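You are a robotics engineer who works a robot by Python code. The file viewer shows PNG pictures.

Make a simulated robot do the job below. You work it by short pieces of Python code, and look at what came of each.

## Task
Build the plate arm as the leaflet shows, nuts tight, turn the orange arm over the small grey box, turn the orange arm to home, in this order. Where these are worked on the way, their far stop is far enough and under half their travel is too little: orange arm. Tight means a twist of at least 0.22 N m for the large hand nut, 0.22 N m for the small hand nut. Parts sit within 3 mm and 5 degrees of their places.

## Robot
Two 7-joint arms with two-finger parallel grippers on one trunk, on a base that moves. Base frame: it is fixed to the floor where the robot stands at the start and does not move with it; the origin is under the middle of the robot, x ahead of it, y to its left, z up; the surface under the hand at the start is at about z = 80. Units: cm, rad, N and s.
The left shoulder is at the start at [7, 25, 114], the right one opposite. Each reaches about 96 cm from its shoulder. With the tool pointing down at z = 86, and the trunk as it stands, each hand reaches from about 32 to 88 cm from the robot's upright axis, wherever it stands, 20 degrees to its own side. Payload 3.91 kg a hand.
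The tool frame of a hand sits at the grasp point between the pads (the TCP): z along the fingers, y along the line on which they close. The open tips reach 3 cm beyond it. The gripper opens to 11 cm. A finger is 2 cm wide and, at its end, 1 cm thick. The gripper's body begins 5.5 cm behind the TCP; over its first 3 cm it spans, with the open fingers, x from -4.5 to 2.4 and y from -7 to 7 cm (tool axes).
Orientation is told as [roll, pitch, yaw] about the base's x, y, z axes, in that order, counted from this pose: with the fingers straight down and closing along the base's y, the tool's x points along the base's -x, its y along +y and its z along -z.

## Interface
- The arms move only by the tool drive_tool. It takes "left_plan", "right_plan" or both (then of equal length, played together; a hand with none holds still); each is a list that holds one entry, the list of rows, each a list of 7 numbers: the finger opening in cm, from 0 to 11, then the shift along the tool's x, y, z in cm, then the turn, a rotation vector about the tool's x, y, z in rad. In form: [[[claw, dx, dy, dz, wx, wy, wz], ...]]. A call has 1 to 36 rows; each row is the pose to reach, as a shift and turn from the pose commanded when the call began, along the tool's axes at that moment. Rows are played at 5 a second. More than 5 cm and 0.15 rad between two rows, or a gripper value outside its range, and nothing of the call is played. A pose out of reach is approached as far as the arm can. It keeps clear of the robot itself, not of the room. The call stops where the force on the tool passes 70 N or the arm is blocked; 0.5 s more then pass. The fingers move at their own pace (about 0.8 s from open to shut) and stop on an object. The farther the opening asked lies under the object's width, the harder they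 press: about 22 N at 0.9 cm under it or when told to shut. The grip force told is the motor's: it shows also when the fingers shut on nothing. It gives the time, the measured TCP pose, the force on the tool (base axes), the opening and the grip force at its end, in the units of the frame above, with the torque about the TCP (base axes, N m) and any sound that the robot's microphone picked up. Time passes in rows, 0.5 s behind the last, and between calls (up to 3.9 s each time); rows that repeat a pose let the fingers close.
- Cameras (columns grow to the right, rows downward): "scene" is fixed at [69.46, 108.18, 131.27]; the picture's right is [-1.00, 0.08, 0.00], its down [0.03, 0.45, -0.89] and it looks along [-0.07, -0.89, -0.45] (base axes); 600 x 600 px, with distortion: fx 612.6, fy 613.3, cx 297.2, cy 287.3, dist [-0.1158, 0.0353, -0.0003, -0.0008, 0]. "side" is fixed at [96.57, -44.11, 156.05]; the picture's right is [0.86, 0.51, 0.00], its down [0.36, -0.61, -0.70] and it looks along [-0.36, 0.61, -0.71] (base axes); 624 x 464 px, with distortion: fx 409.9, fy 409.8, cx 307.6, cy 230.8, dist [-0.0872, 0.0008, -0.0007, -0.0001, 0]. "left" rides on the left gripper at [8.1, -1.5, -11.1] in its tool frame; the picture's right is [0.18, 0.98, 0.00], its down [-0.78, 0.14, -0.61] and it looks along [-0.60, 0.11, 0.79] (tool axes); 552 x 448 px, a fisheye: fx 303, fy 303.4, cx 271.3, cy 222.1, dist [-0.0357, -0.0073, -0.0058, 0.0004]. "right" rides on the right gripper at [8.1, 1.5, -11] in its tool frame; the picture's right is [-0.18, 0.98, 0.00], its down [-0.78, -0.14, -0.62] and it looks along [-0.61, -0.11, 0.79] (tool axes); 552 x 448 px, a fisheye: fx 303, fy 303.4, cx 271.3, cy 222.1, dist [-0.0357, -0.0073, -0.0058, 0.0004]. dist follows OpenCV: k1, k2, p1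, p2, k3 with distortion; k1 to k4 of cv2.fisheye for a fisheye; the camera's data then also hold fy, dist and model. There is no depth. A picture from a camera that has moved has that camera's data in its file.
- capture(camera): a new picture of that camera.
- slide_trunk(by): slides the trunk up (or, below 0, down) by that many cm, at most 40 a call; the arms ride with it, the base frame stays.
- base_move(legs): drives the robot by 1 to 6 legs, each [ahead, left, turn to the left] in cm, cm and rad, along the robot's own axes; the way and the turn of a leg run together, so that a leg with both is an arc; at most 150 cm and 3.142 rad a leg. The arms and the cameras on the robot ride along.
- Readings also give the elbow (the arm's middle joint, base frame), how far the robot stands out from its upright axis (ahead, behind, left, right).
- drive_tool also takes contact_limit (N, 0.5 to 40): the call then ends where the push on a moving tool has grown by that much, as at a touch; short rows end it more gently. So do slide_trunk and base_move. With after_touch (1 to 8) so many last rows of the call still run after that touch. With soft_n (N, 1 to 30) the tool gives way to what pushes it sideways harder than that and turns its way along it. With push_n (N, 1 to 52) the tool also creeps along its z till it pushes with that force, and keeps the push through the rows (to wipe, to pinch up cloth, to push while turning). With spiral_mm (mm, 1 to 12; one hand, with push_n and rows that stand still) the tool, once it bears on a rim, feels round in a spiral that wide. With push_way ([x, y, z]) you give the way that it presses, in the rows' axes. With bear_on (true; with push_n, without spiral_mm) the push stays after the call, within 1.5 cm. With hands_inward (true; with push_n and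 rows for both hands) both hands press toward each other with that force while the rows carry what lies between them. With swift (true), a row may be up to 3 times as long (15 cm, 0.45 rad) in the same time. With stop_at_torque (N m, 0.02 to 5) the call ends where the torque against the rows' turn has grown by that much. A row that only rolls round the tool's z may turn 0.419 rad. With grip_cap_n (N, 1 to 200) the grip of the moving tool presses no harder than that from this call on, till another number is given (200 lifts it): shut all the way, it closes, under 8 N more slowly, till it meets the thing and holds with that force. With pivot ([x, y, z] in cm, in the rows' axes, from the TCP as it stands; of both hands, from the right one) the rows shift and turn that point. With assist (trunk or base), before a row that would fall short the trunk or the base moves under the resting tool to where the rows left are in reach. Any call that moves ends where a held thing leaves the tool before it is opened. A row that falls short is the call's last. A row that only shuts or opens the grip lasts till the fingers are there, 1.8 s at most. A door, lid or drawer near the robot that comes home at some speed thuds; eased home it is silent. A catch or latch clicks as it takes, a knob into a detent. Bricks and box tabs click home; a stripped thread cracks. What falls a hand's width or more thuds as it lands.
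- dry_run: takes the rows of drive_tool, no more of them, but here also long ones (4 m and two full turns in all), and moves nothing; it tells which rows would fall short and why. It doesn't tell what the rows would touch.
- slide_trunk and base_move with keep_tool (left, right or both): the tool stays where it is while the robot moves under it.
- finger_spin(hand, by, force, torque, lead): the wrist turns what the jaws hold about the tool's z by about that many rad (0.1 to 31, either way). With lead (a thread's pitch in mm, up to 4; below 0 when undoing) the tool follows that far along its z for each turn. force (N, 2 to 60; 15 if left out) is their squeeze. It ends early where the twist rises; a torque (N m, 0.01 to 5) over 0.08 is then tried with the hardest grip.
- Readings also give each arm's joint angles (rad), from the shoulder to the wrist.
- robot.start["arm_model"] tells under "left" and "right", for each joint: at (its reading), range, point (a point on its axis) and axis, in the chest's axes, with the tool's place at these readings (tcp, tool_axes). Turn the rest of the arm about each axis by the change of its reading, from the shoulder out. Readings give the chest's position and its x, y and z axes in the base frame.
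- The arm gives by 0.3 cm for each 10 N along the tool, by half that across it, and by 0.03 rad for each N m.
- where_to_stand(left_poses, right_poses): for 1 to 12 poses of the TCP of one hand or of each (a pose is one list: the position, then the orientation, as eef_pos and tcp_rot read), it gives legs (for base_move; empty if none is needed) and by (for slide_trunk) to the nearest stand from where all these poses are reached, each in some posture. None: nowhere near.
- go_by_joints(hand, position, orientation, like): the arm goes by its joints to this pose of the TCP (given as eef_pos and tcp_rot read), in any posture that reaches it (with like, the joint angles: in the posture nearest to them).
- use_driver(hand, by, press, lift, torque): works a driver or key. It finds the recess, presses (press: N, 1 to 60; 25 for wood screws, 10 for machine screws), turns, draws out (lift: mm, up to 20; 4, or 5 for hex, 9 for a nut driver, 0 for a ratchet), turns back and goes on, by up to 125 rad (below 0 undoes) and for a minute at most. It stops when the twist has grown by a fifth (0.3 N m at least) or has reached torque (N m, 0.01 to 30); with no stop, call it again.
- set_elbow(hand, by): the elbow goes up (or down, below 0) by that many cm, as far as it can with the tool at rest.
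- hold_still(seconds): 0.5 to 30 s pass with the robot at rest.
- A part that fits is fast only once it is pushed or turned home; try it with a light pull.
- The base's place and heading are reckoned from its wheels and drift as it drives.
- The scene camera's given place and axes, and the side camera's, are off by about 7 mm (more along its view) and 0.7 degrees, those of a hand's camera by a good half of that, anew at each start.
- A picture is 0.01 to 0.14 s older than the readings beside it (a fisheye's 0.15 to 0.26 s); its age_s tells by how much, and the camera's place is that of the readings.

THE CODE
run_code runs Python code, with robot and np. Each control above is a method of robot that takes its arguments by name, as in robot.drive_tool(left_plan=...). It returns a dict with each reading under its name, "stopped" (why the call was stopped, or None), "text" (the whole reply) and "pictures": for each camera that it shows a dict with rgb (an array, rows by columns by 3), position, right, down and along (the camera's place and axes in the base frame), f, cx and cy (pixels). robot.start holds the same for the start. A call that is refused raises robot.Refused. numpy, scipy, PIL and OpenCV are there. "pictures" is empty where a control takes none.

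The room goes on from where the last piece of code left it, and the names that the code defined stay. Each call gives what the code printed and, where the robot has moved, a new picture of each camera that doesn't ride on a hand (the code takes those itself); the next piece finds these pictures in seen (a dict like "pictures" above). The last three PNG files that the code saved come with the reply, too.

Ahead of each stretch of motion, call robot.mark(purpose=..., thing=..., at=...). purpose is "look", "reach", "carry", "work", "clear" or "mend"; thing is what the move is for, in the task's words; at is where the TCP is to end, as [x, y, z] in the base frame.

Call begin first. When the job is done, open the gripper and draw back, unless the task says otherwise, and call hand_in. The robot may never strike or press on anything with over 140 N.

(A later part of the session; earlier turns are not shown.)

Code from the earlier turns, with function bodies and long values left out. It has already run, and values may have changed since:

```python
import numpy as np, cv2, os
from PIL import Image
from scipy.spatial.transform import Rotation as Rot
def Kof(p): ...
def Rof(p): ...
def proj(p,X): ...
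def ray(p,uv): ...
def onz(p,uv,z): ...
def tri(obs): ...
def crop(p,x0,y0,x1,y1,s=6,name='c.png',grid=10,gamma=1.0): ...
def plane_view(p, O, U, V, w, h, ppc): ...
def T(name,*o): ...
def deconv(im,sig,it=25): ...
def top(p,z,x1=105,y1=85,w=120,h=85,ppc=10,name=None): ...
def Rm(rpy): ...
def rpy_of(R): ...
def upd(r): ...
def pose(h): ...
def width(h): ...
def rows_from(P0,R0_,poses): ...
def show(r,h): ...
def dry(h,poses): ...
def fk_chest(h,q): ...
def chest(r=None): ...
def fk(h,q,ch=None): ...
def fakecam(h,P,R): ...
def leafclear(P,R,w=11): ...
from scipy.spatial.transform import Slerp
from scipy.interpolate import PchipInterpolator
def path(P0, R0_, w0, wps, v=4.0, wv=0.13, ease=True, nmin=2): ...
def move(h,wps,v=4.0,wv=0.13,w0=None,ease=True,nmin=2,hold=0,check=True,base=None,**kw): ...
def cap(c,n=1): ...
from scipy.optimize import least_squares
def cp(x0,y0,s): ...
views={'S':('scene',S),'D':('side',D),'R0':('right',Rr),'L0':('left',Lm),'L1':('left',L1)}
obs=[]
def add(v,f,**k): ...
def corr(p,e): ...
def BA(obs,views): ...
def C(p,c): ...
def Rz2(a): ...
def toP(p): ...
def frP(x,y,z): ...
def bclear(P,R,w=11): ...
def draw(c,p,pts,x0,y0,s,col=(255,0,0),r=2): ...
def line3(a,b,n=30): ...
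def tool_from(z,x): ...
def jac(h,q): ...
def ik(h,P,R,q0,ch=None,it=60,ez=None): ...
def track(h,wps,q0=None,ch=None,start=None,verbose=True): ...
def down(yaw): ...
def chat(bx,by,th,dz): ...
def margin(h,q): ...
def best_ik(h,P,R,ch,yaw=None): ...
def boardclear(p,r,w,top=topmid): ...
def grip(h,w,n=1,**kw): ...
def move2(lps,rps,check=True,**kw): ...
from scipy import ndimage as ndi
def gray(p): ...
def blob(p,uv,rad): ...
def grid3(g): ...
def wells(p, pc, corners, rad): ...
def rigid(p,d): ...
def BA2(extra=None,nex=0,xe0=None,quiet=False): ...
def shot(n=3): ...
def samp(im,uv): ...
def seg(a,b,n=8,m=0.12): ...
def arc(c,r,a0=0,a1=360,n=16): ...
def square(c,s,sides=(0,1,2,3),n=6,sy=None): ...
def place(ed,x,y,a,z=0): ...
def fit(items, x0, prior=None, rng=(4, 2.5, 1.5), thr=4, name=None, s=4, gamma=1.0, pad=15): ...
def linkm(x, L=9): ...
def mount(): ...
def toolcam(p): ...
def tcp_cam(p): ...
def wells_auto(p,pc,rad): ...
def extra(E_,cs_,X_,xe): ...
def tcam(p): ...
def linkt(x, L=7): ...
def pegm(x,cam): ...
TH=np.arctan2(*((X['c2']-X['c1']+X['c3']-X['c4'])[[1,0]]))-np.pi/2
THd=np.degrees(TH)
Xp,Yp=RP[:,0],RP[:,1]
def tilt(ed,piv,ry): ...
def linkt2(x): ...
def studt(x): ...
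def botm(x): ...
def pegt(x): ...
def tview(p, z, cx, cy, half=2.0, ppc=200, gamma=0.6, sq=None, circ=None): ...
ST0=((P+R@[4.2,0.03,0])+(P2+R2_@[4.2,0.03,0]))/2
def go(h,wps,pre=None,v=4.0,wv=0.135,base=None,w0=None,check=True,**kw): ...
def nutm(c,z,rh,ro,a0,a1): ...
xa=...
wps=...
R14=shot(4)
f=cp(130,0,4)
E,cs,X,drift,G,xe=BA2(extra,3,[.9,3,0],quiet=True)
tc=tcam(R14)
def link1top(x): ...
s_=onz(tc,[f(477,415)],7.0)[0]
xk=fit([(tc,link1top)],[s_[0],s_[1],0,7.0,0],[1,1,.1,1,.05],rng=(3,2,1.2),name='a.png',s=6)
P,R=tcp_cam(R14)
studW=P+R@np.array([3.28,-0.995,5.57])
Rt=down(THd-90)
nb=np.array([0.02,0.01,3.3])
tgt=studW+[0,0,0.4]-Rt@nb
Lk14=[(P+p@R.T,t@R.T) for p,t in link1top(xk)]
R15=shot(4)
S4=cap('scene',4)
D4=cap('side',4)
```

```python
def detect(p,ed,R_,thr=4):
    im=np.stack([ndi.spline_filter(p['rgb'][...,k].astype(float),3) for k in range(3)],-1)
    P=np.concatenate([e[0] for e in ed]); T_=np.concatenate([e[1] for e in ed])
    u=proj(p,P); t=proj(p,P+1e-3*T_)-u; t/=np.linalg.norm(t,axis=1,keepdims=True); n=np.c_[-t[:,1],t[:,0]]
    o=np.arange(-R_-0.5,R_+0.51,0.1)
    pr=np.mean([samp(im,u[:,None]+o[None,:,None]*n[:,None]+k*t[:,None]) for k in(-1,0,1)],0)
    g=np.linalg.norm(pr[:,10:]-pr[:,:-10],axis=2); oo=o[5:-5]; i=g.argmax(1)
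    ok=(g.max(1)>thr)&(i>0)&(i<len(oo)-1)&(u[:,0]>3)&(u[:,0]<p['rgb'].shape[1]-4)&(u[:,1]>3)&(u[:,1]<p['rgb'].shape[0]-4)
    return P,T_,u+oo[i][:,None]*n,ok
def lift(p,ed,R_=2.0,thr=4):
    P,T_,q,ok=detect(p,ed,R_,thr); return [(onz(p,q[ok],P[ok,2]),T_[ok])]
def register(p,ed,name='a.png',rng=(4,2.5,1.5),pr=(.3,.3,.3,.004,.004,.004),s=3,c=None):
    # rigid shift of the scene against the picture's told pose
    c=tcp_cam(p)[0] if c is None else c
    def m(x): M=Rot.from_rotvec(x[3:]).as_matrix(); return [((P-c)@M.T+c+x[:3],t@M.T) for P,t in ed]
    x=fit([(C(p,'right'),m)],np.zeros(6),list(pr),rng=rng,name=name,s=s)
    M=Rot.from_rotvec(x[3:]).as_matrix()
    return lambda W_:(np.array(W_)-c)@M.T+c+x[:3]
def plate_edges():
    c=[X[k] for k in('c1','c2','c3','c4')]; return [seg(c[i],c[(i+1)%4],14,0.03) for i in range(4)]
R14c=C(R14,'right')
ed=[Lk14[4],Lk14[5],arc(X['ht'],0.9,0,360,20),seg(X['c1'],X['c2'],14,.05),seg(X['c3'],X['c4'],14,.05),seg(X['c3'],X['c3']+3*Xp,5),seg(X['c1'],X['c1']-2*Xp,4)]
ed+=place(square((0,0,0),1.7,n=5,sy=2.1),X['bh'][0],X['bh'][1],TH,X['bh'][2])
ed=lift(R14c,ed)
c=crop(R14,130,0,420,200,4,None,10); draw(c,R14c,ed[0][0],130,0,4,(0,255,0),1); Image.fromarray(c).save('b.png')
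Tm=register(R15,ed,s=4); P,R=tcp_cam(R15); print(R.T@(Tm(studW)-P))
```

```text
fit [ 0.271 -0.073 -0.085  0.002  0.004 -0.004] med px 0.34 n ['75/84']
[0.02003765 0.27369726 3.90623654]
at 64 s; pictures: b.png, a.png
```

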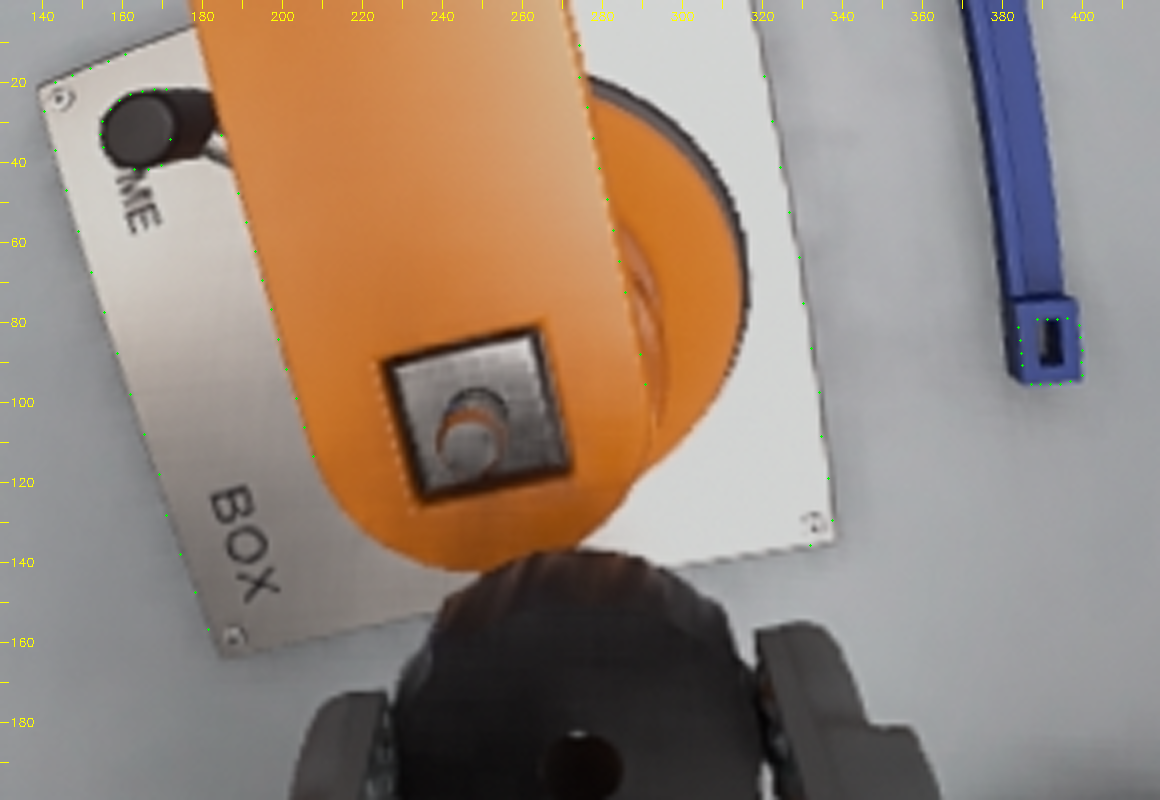

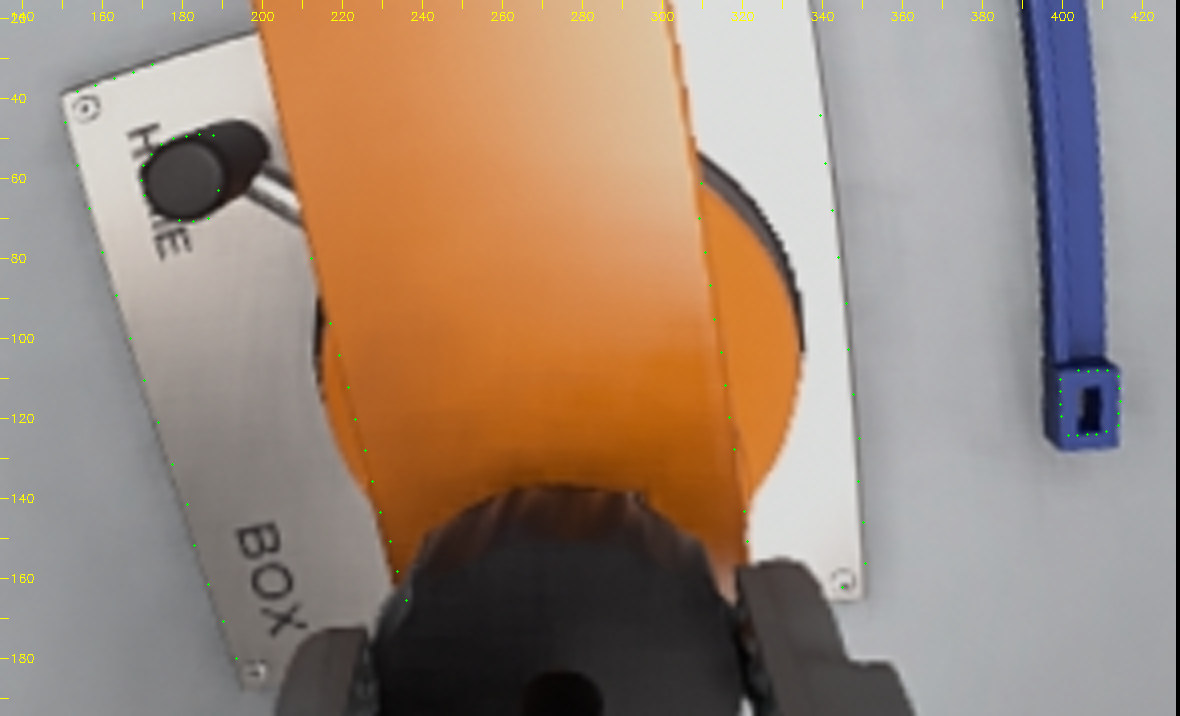

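```python
def patch_match(pa,pb,c,half=1.2,srch=0.9,ppc=40):
    c=np.array(c,float)
    def pv(p,h): 
        v=plane_view(p,c+[h,h,0],(0,-1,0),(-1,0,0),2*h,2*h,ppc).astype(np.float32); return v
    a=pv(pa,half); b=pv(pb,half+srch)
    m=cv2.matchTemplate(b,a,cv2.TM_CCOEFF_NORMED); j,i=np.unravel_index(m.argmax(),m.shape)
    if not(0<i<m.shape[1]-1 and 0<j<m.shape[0]-1): return None,0
    di=0.5*(m[j,i-1]-m[j,i+1])/(m[j,i-1]-2*m[j,i]+m[j,i+1]); dj=0.5*(m[j-1,i]-m[j+1,i])/(m[j-1,i]-2*m[j,i]+m[j+1,i])
    d=np.array([-((j+dj)/ppc-srch),-((i+di)/ppc-srch),0]); return d,m.max()
def reg2(pa,pb,pts,edges=None,pr=(.3,.3,.3,.003,.003,.003),name=None,minq=0.75):
    A_,B_=C(pa,'right'),C(pb,'right'); O=[]
    for c,hf in pts:
        d,q=patch_match(A_,B_,c,hf)
        print('  ',np.round(c,1),None if d is None else d[:2].round(2),round(float(q),2))
        if d is not None and q>minq: O.append((np.array(c,float),proj(B_,np.array(c)+d)[0]))
    c0=tcp_cam(pb)[0]; Pp=np.array([o[0] for o in O]); Uu=np.array([o[1] for o in O])
    tf=lambda x,W_:(np.array(W_)-c0)@Rot.from_rotvec(x[3:]).as_matrix().T+c0+x[:3]
    r0=lambda x:np.r_[((proj(B_,tf(x,Pp))-Uu)/0.25).ravel(),x/np.array(pr)]
    x=least_squares(r0,np.zeros(6),loss='soft_l1').x
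    if edges:
        for R_ in(2.5,1.5):
            Pe,Te,q,ok=detect(B_,[(tf(x,e[0]),e[1]) for e in edges],R_); P0=np.concatenate([e[0] for e in edges])
            u=proj(B_,Pe); t=proj(B_,Pe+1e-3*Te)-u; t/=np.linalg.norm(t,axis=1,keepdims=True); n=np.c_[-t[:,1],t[:,0]]
            x=least_squares(lambda x:np.r_[r0(x),((proj(B_,tf(x,P0))-q)*n).sum(1)[ok]/0.6],x,loss='soft_l1').x
    print('reg',x.round(4),'res',(proj(B_,tf(x,Pp))-Uu).round(1).tolist())
    return lambda W_:tf(x,W_)
zpl=80.45
scr=[frP(7,-9,zpl),frP(-11,-9,zpl),frP(-11,9,zpl)]
pts=[(scr[0],1.2),(scr[1],0.7),(scr[2],1.2),(frP(-9.3,-5,zpl),1.2),(X['ht'],0.9),(X['bh'],1.2)]
Tm=reg2(R14,R15,pts,edges=lift(R14c,[Lk14[4],Lk14[5]])); P,R=tcp_cam(R15); print(R.T@(Tm(studW)-P))
```

```text
[73.  34.2 80.4] None 0.0
   [55.2 31.1 80.4] [ 0.02 -0.15] 0.54
   [52.2 48.9 80.4] [0.33 0.03] 0.79
   [56.2 35.4 80.4] [ 0.05 -0.08] 0.96
   [56.7 47.2 88. ] [0.73 0.23] 0.66
   [80.  40.4 81.3] [ 0.21 -0.54] 0.97
reg [ 0.1853 -0.1769  0.1061 -0.0009 -0.0006 -0.0189] res [[-0.3, 0.0], [0.1, 0.0], [0.2, -0.1]]
[-0.08340348  0.18621256  3.71637648]
at 64 s; pictures: none, as the robot has not moved
```

```python
R15b=shot(4); print(tcp_cam(R15b)[0],tcp_cam(R15)[0],rpy_of(tcp_cam(R15b)[1]),rpy_of(tcp_cam(R15)[1]),R15b['age_s'])
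scr=[onz(R14c,[cp(130,0,4)(*q)],zpl)[0] for q in [(814,522),(233,637),(62,98)]]
ht14=onz(R14c,[cp(130,0,4)(136,131)],88.05)[0]
pts=[(scr[0],1.0),(scr[1],0.55),(scr[2],1.0),(frP(-9.3,-5,zpl),1.2),(frP(-9.3,-3.8,zpl),0.9),(X['bh'],1.2)]
Tm=reg2(R15,R15b,pts)
Tm=reg2(R14,R15b,pts,edges=lift(R14c,[Lk14[4],Lk14[5]]),pr=(.3,.3,.3,.004,.004,.03),minq=0.6); P,R=tcp_cam(R15b); print(R.T@(Tm(studW)-P))
c=crop(R15b,130,0,420,200,4,None,10); draw(c,C(R15b,'right'),Tm(np.array(scr+[ht14,X['bh']])),130,0,4,(0,255,0),2); Image.fromarray(c).save('b.png')
```

```text
[ 64.45164475  41.70630346 102.06442783] [ 64.45164475  41.70630346 102.06442783] [-0.00211635 -0.00633112 -1.39638018] [-0.00211635 -0.00633112 -1.39638018] 0.198
   [73.4 34.2 80.4] [-0. -0.] 1.0
   [55.1 30.6 80.4] [0. 0.] 1.0
   [51.7 48.8 80.4] [ 0. -0.] 1.0
   [56.2 35.4 80.4] [0. 0.] 1.0
   [56.  36.5 80.4] [-0. -0.] 0.96
   [80.  40.4 81.3] [0. 0.] 1.0
reg [ 0.0002 -0.0007  0.0002  0.      0.      0.    ] res [[0.0, -0.0], [-0.0, 0.0], [-0.0, 0.0], [-0.0, 0.0], [0.0, -0.0], [-0.0, 0.0]]
   [73.4 34.2 80.4] [-0.1   0.65] 0.78
   [55.1 30.6 80.4] [-0.01 -0.13] 0.45
   [51.7 48.8 80.4] [0.32 0.06] 0.94
   [56.2 35.4 80.4] [ 0.05 -0.08] 0.96
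   [56.  36.5 80.4] [ 0.04 -0.12] 0.83
   [80.  40.4 81.3] [ 0.21 -0.54] 0.97
reg [ 0.2097 -0.1775  0.0914 -0.0009  0.001  -0.0198] res [[0.3, 7.9], [-0.2, 0.1], [-0.1, -0.0], [0.1, -0.4], [-0.0, -0.1]]
[-0.08705104  0.20417112  3.7311065 ]
at 64 s; pictures: b.png
```

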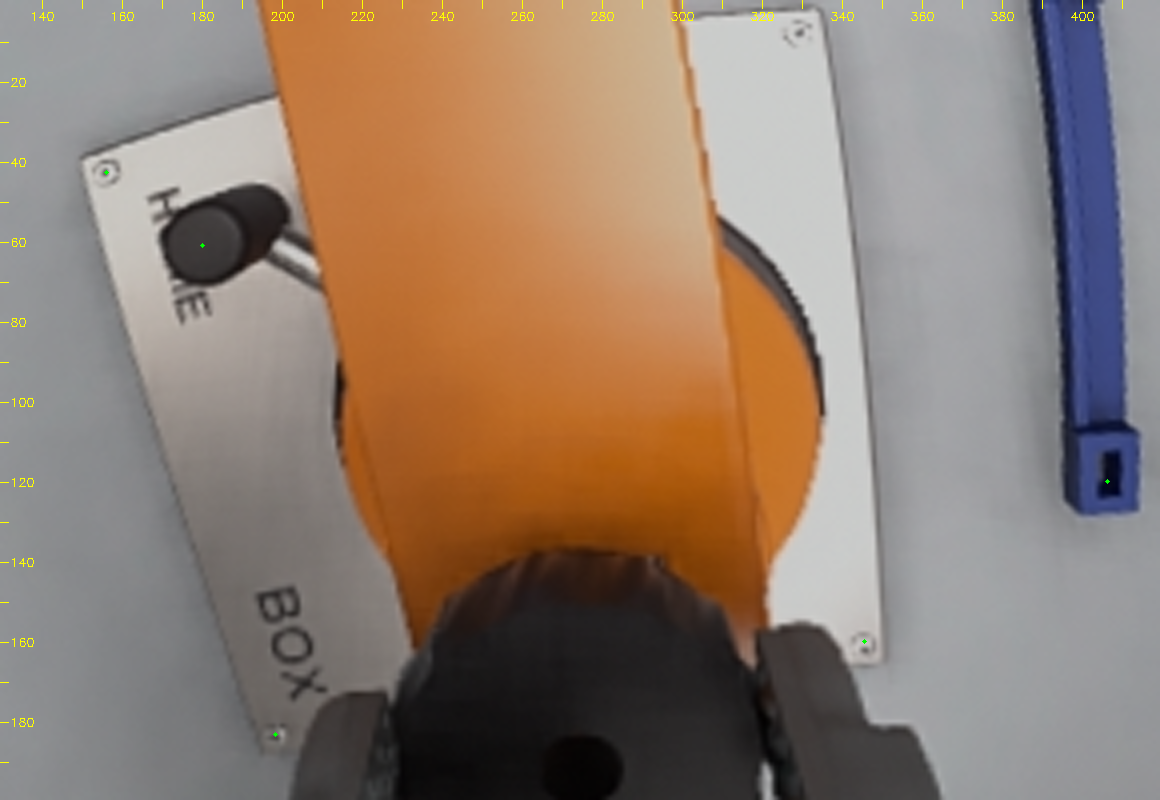

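```python
obs[:]=[o for o in obs if o[0]!='R14']; views.pop('R14'); E,cs,X,drift,G,xe=BA2(extra,3,[.9,3,0],quiet=True)
def path(P0,R0_,w0,wps,v=4.0,wv=0.13,ease=True,nmin=2):
    Ps=[np.array(P0,float)]+[np.array(w[0],float) for w in wps]; Rs=[R0_]+[w[1] for w in wps]; Ws=[w0]+[w[2] for w in wps]
    s=[0]
    for i in range(1,len(Ps)):
        a=np.linalg.norm(Rot.from_matrix(Rs[i-1].T@Rs[i]).as_rotvec())
        s.append(s[-1]+max(np.linalg.norm(Ps[i]-Ps[i-1])/v,a/wv,1e-3))
    s=np.array(s); fP=PchipInterpolator(s,np.array(Ps)); fR=Slerp(s,Rot.from_matrix(Rs))
    n=max(nmin,int(np.ceil(s[-1]))+(3 if ease else 0))
    while True:
        wt=np.ones(n)
        if ease and n>=5: wt[0]=0.55; wt[-4:]=[0.85,0.5,0.18,0.03]
        elif ease: wt[-2:]=[0.4,0.05]
        ss=np.minimum(np.cumsum(wt)/wt.sum()*s[-1],s[-1])
        out=[(fP(x),fR(x).as_matrix(),float(np.interp(x,s,Ws))) for x in ss]
        pp=[(Ps[0],Rs[0],0)]+out
        ok=all(np.linalg.norm(pp[i+1][0]-pp[i][0])<4.9 and np.linalg.norm(Rot.from_matrix(pp[i][1].T@pp[i+1][1]).as_rotvec())<0.147 for i in range(n))
        if ok: return out
        n+=1
def rel(h,rows,**kw):
    r=upd(robot.drive_tool(**{h+'_plan':[[[float(x) for x in q] for q in rows]]},**kw)); show(r,h); return r
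dx,dy=-0.10,0.19
r=rel('right',[[0,dx,dy,z,0,0,0] for z in (0.03,0.12,0.25,0.4,0.55,0.7,0.85,1.0,1.2)],contact_limit=4)
print(r['text'].split('\n')[-1])
R16=shot(4); Tm2=reg2(R14,R16,pts[2:],edges=lift(R14c,[Lk14[4],Lk14[5]]),pr=(.3,.3,.3,.004,.004,.03),minq=0.7); P,R=tcp_cam(R16); print(P,R.T@(Tm2(studW)-P))
crop(cap('scene',4),250,230,330,310,11,'b.png',10);
```

```text
right [-0.2639  0.1471  0.047  -0.0031 -0.0072 -0.0004] +- [0.0279 0.0413 0.0777 0.0016 0.0016 0.0014]
drift [-0.0641 -0.2029 -0.0072] grid [43.2092 -6.8861 81.3049  0.1715  0.9009] cost 104.7
t 66.3 stopped stopped in row 9 (right hand): the force on the tool changed by as much as was asked; the commanded pose now lies on the row's line, as far along as the tool got
  eef_pos [64.65, 41.74, 100.73];  tcp_rot [-0.002, -0.001, -1.398];  wrist_force [-1.0, 3.0, -0.4];  wrist_torque [0.1, -0.04, -0.01];  width 4.78;  gripper_force 21.8;  joint angles [1.396, 0.485, -1.497, 1.525, -1.726, 1.555, -0.211];  elbow [61.06, 4.72, 121.02];
stopped in row 9 (right hand): the force on the tool changed by as much as was asked; the commanded pose now lies on the row's line, as far along as the tool got
   [51.7 48.8 80.4] [0.44 0.2 ] 0.94
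   [56.2 35.4 80.4] [0.12 0.09] 0.96
   [56.  36.5 80.4] [0.09 0.07] 0.9
   [80.  40.4 81.3] [ 0.23 -0.42] 0.98
reg [ 0.2279 -0.0431  0.029  -0.0018 -0.001  -0.0214] res [[-0.3, 0.1], [-0.1, 0.0], [0.3, -0.2], [0.1, 0.0]]
[ 64.69842191  41.81275232 100.88706836] [-0.03143007 -0.01893361  2.61621982]
at 66 s; pictures: scene, side, b.png
```

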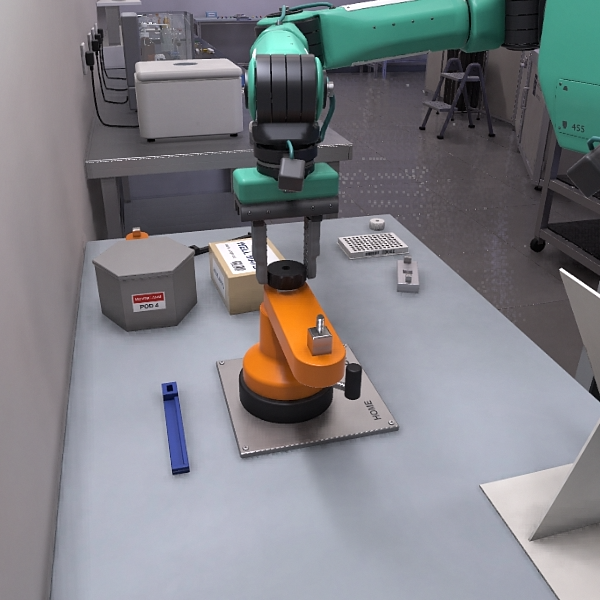

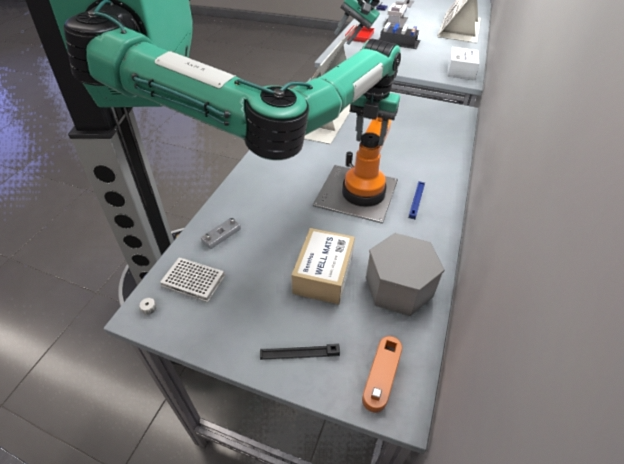

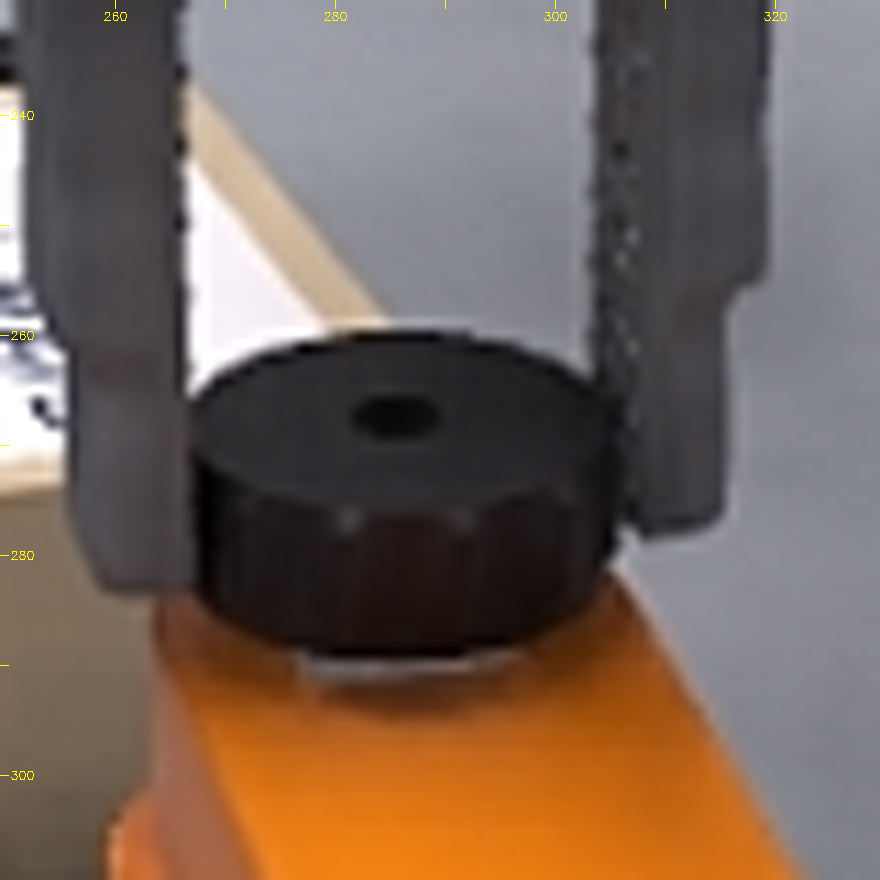

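```python
robot.mark(purpose='work',thing='large hand nut, screw it down',at=frP(0,0,100).round(1).tolist())
z0=pose('right')[0][2]
r=rel('right',[[0,0,0,0,0,0,a] for a in (0.15,0.45,0.8,1.15,1.5,1.85,2.2,2.55,2.8,2.9)],push_n=4,stop_at_torque=0.25)
print(r['text'])
R17=shot(3); print(tcp_cam(R17)[0]); crop(cap('scene',4),250,230,330,310,11,'b.png',10); crop(R17,130,60,420,290,4,'a.png',10,gamma=0.7);
```

```text
t 68.8 stopped None
  eef_pos [64.64, 41.94, 100.69];  tcp_rot [-0.002, -0.001, 1.985];  wrist_force [0.3, 7.4, 3.0];  wrist_torque [0.27, -0.02, 0.04];  width 4.78;  gripper_force 22.0;  joint angles [1.272, 0.468, -1.316, 1.529, -1.845, 1.667, 2.667];  elbow [59.92, 5.04, 117.0];
time: 68.8
left_eef_pos: [38.34, 80.05, 109.89]
left_tcp_rot: [0.522, 0.002, 1.744]
left_wrist_force: [-0.4, 0.1, 0.1]
left_wrist_torque: [-0.02, 0.0, -0.02]
left_width: 3.99
left_gripper_force: 0.0
left_joint angles: [1.677, 0.794, -1.745, 1.429, 1.819, -1.977, 1.901]
left_elbow: [10.4, 84.15, 129.92]
right_eef_pos: [64.64, 41.94, 100.69]
right_tcp_rot: [-0.002, -0.001, 1.985]
right_wrist_force: [0.3, 7.4, 3.0]
right_wrist_torque: [0.27, -0.02, 0.04]
right_width: 4.78
right_gripper_force: 22.0
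right_joint angles: [1.272, 0.468, -1.316, 1.529, -1.845, 1.667, 2.667]
right_elbow: [59.92, 5.04, 117.0]
right joints allow a turn about the tool's z of: [0.349, -5.585]
trunk travel left (down, up): [-70.6, 23.4]
robot x, y, heading: [3.34, 20.74, 0.494]
stands out: [74.6, 29.0, 60.1, 49.1]
chest position: [3.69, 21.45, 127.04]
chest axes: [[0.8794, 0.4761, -0.0047], [-0.4761, 0.8794, -0.0016], [0.0033, 0.0037, 1.0]]
[ 64.46825626  41.75845471 100.75667377]
at 69 s; pictures: scene, side, b.png, a.png
```

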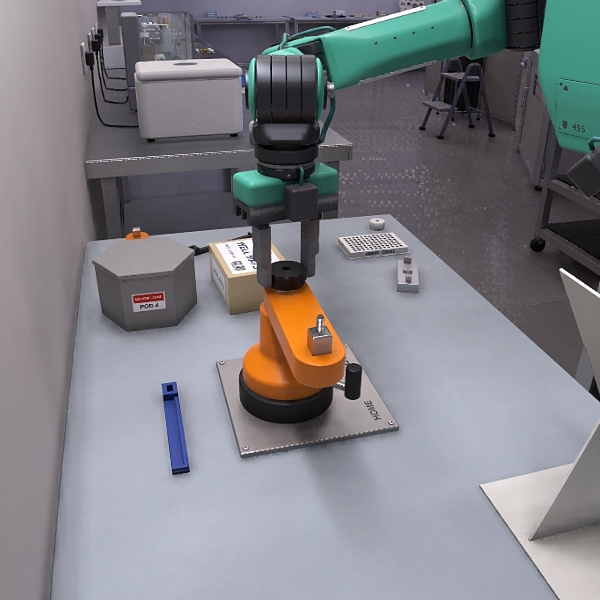

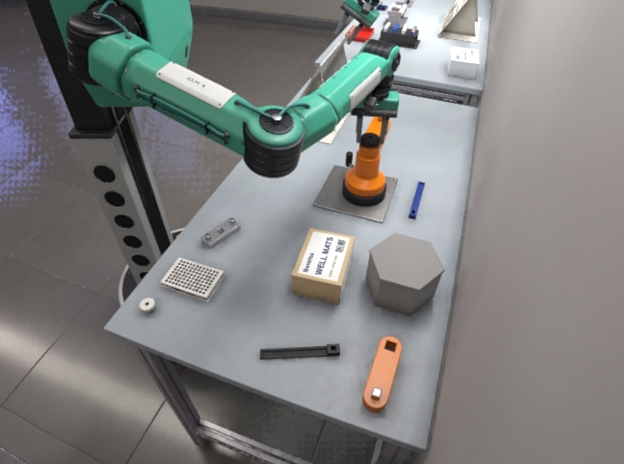

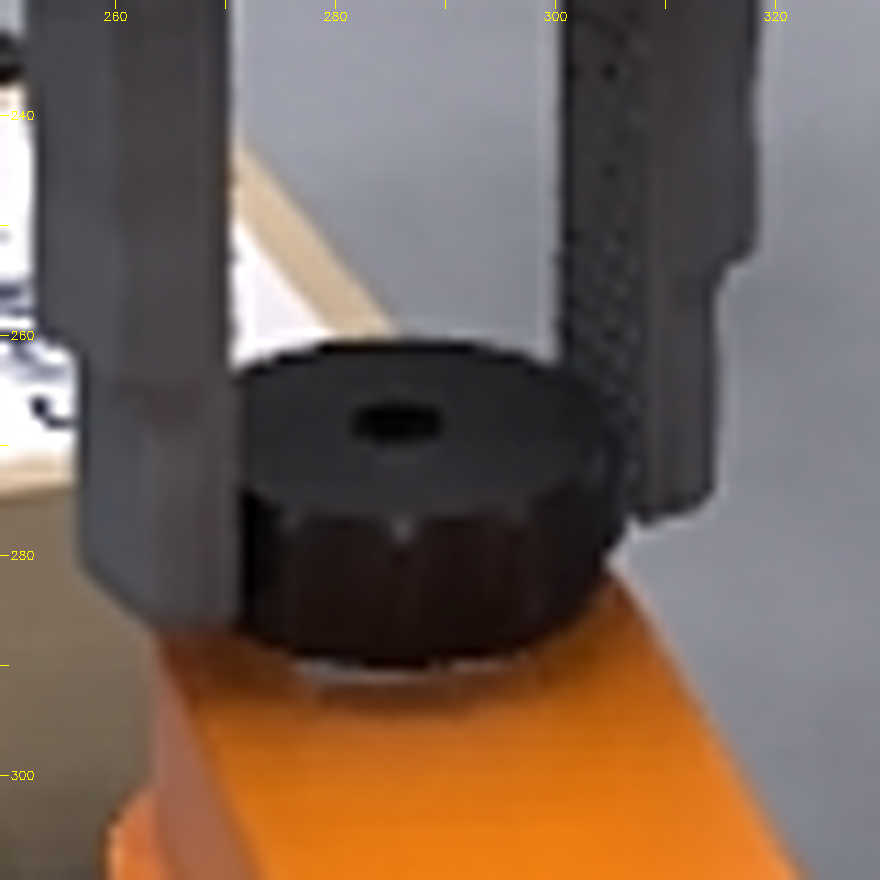

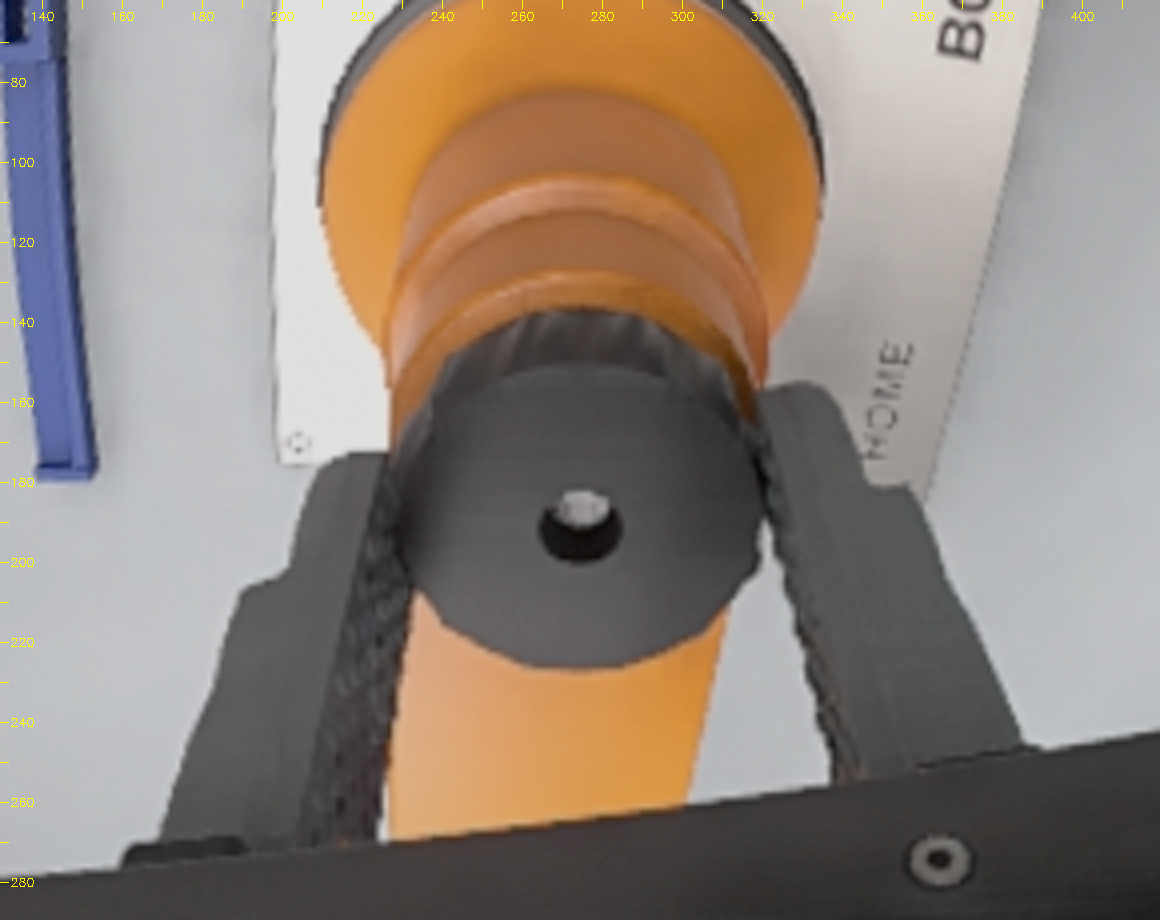

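```python
def nut_v(p,box):  # dark hole centre in the scene picture
    return blob(p,box,2.5)
S5=cap('scene',4); print(nut_v(S5,(285.6,268)))
r=upd(robot.finger_spin(hand='right',by=12.6,force=15,torque=0.33,lead=1.8)); show(r,'right'); print(r['text'].split('\n')[-2:]); print([k for k in r if k not in robot.start])
S6=cap('scene',4); crop(S6,250,230,330,310,11,'b.png',10); R18=shot(3); crop(R18,130,60,420,290,4,'a.png',10,gamma=0.7);
```

```text
(np.float64(285.45041710158443), np.float64(267.8847737273678))
t 125.3 stopped None
  eef_pos [64.58, 41.81, 100.46];  tcp_rot [-0.006, -0.008, -1.198];  wrist_force [0.5, 0.5, -0.2];  wrist_torque [-0.02, -0.04, 0.01];  width 7.3;  gripper_force 0.0;  joint angles [1.367, 0.476, -1.463, 1.52, -1.754, 1.58, -0.415];  elbow [60.78, 4.53, 119.77];
['fingers rolled: 12.601', 'strokes: 6']
['left_mean force', 'right_mean force', 'fingers rolled', 'strokes']
at 125 s; pictures: scene, side, b.png, a.png
```

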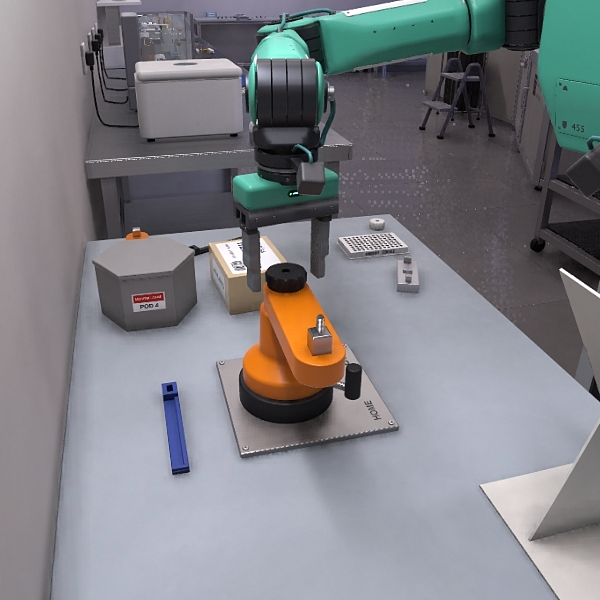

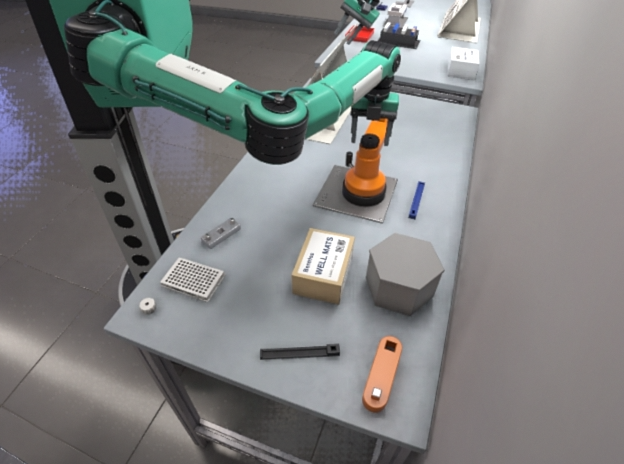

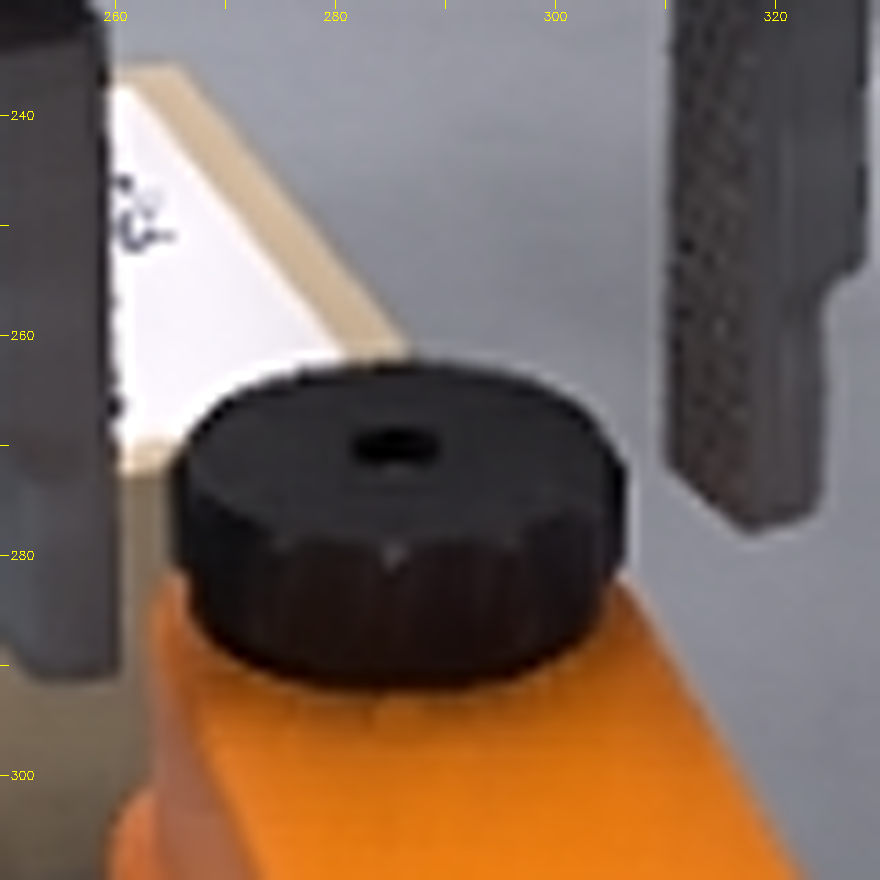

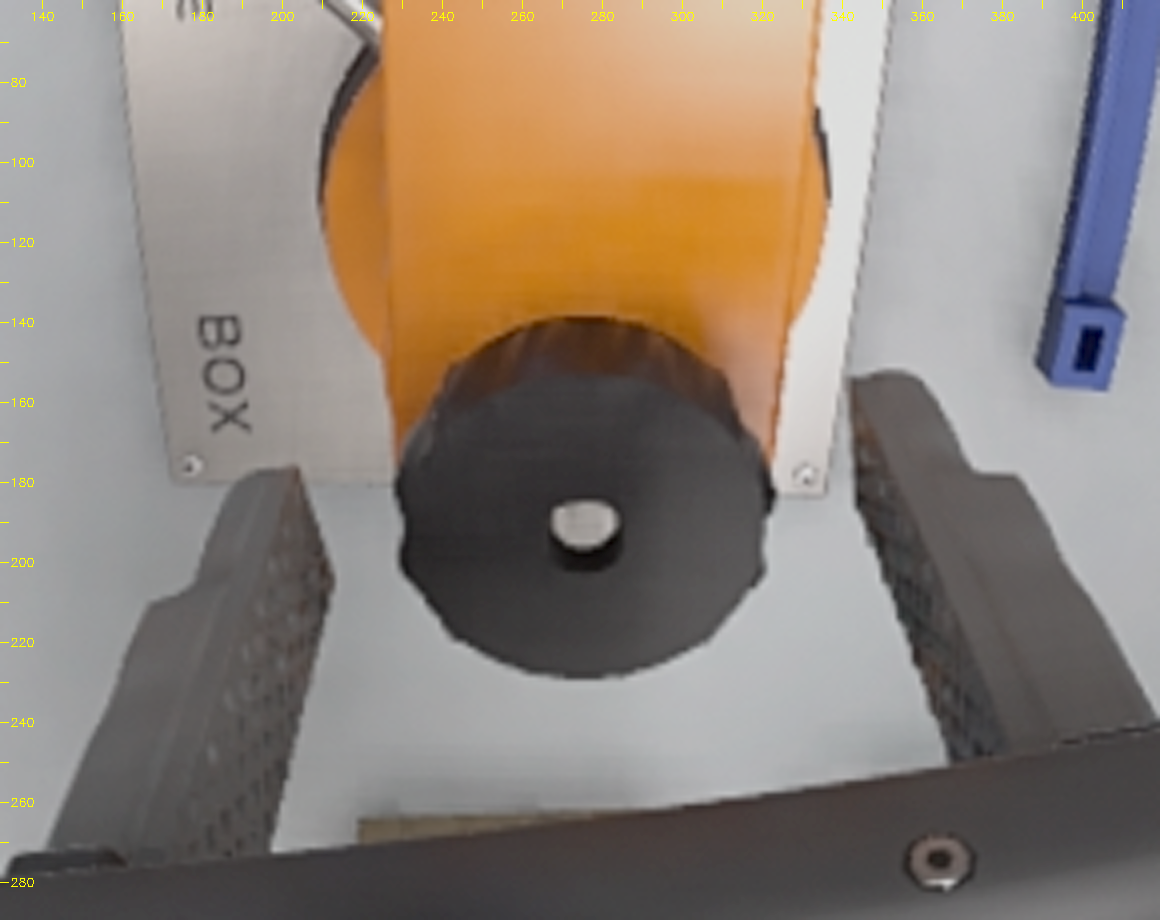

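```python
print(nut_v(S6,(285.4,270)))
r=upd(robot.finger_spin(hand='right',by=28,force=15,torque=0.33,lead=1.5)); show(r,'right'); print(r['text'])
S6=cap('scene',4); crop(S6,240,230,360,370,7,'b.png',10); R18=shot(3); crop(R18,130,0,420,290,4,'a.png',10,gamma=0.7);
```

```text
(np.float64(285.2498072896299), np.float64(270.0853446865531))
t 171.5 stopped the twist at the wrist rose to the torque asked for
  eef_pos [64.49, 41.97, 100.14];  tcp_rot [-0.007, -0.016, -1.144];  wrist_force [0.6, 0.0, -0.6];  wrist_torque [0.0, -0.03, -0.01];  width 7.24;  gripper_force 0.0;  joint angles [1.361, 0.469, -1.459, 1.515, -1.763, 1.59, -0.468];  elbow [60.51, 5.17, 119.74];
time: 171.5
left_eef_pos: [38.42, 80.04, 110.02]
left_tcp_rot: [0.522, 0.0, 1.744]
left_wrist_force: [0.4, 0.7, 0.0]
left_mean force: [0.0, 0.04, -0.16]
left_wrist_torque: [0.01, -0.02, -0.02]
left_width: 3.99
left_gripper_force: 0.0
left_joint angles: [1.677, 0.794, -1.745, 1.429, 1.819, -1.977, 1.901]
left_elbow: [10.4, 84.15, 129.92]
right_eef_pos: [64.49, 41.97, 100.14]
right_tcp_rot: [-0.007, -0.016, -1.144]
right_wrist_force: [0.6, 0.0, -0.6]
right_mean force: [0.4, -0.01, -0.06]
right_wrist_torque: [0.0, -0.03, -0.01]
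right_width: 7.24
right_gripper_force: 0.0
right_joint angles: [1.361, 0.469, -1.459, 1.515, -1.763, 1.59, -0.468]
right_elbow: [60.51, 5.17, 119.74]
trunk travel left (down, up): [-70.6, 23.4]
robot x, y, heading: [3.34, 20.73, 0.494]
stands out: [74.6, 29.0, 60.0, 48.8]
chest position: [3.78, 21.45, 127.09]
chest axes: [[0.8794, 0.476, -0.0045], [-0.476, 0.8794, -0.0007], [0.0037, 0.0028, 1.0]]
fingers rolled: 9.913
strokes: 6
stopped: the twist at the wrist rose to the torque asked for
at 172 s; pictures: scene, side, b.png, a.png
```

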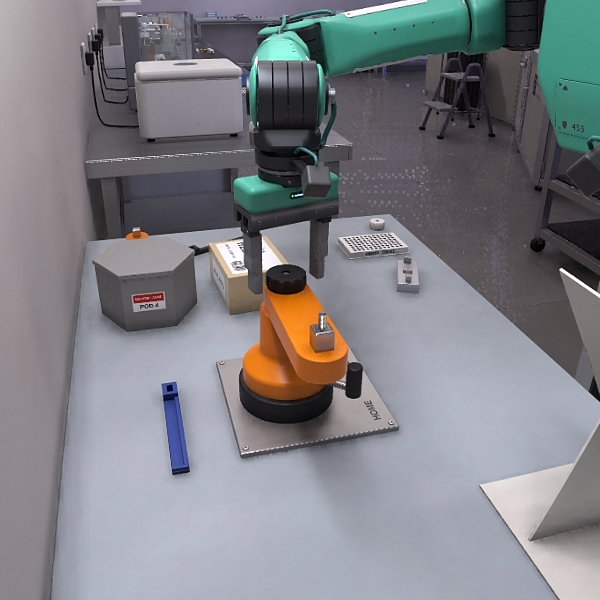

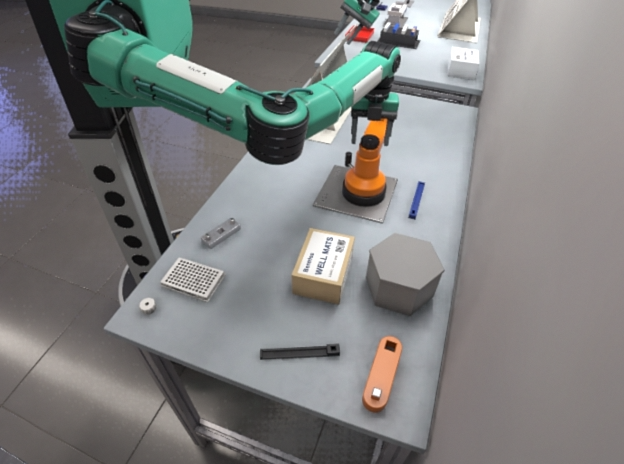

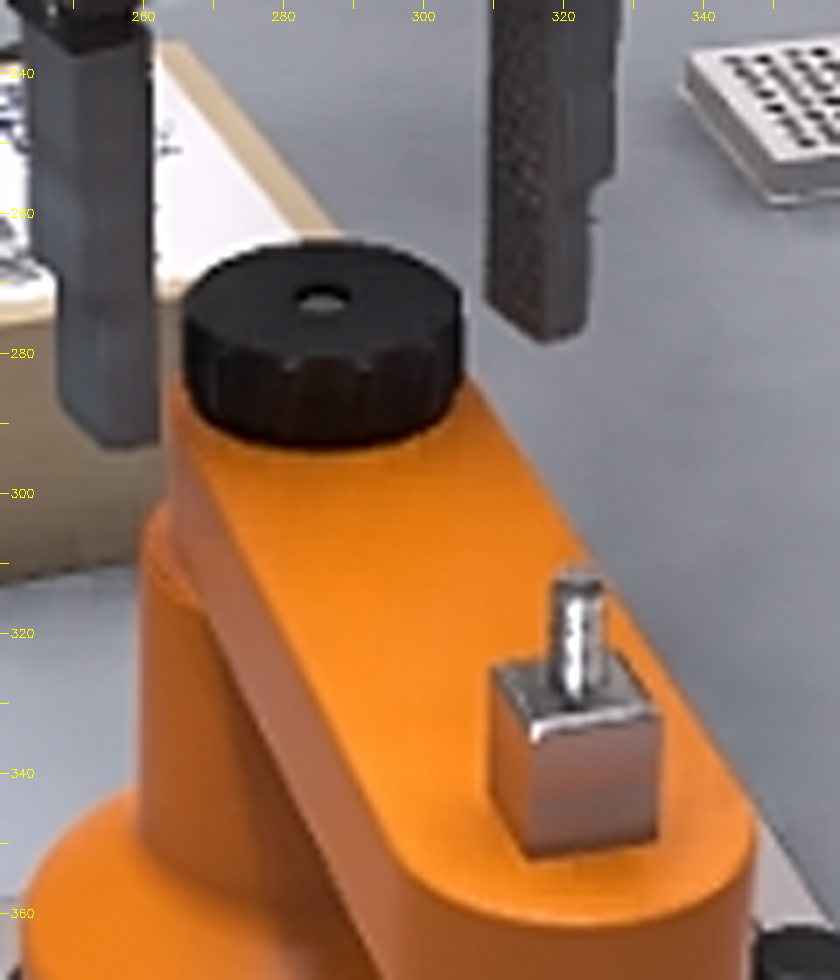

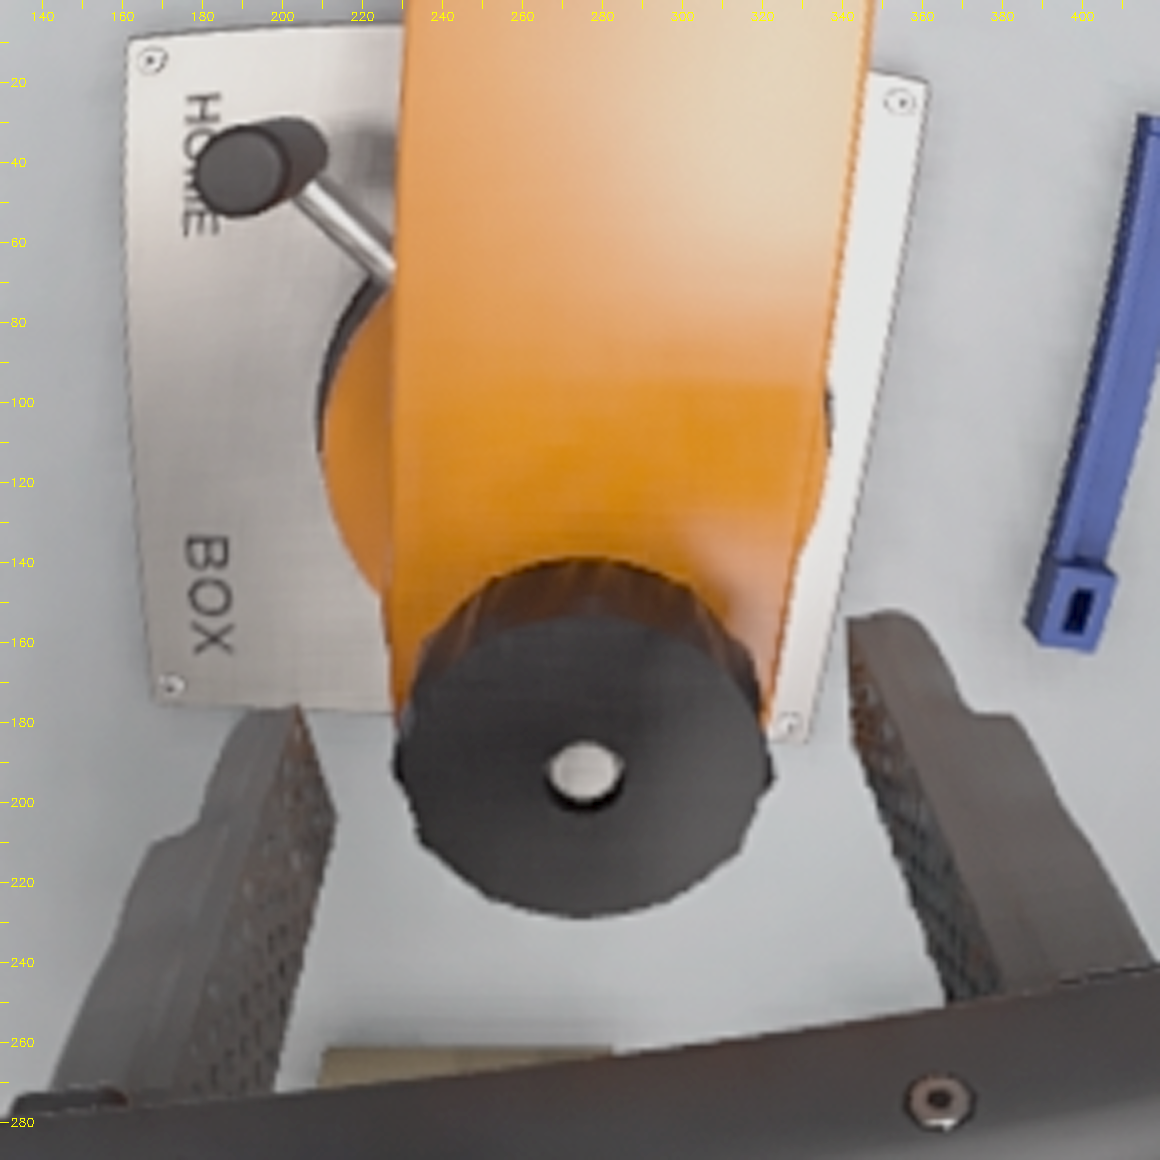

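```python
h2=X['h2'].copy(); d2=X['p2']-h2; d2[2]=0; print(np.linalg.norm(d2)); d2/=np.linalg.norm(d2); a2=np.degrees(np.arctan2(d2[1],d2[0])); print(h2,a2)
G2=h2+4.0*d2; G2[2]=83.5
P,R=pose('right')
robot.mark(purpose='reach',thing='short orange link',at=G2.round(1).tolist())
print(dry('right',[(P+[0,0,3],R,7),(G2+[0,2,14],down(a2),7),(G2,down(a2),7)]))
r=go('right',[(P+[0.2,-0.3,3.2],R,7.2),((78,20,102),down(-74),7),(G2+[-1.5,4,13],down(a2),6.5),(G2+[0,0,5],down(a2),6.2)],v=4.2,w0=7.2)
R19=shot(3); crop(R19,130,0,420,290,4,'a.png',10);
```

```text
11.051490073930752
[90.03760504 -0.86592909 82.26021636] -81.9567470361401
every row is in reach
t 176.2 stopped None
  eef_pos [90.63, -4.83, 88.47];  tcp_rot [0.002, 0.002, -1.426];  wrist_force [-0.1, 0.1, 0.4];  wrist_torque [-0.02, -0.01, 0.01];  width 6.17;  gripper_force 0.1;  joint angles [1.168, 0.981, -1.398, 0.846, -1.628, 1.293, -1.365];  elbow [56.16, -15.42, 117.69];
at 176 s; pictures: scene, side, a.png
```

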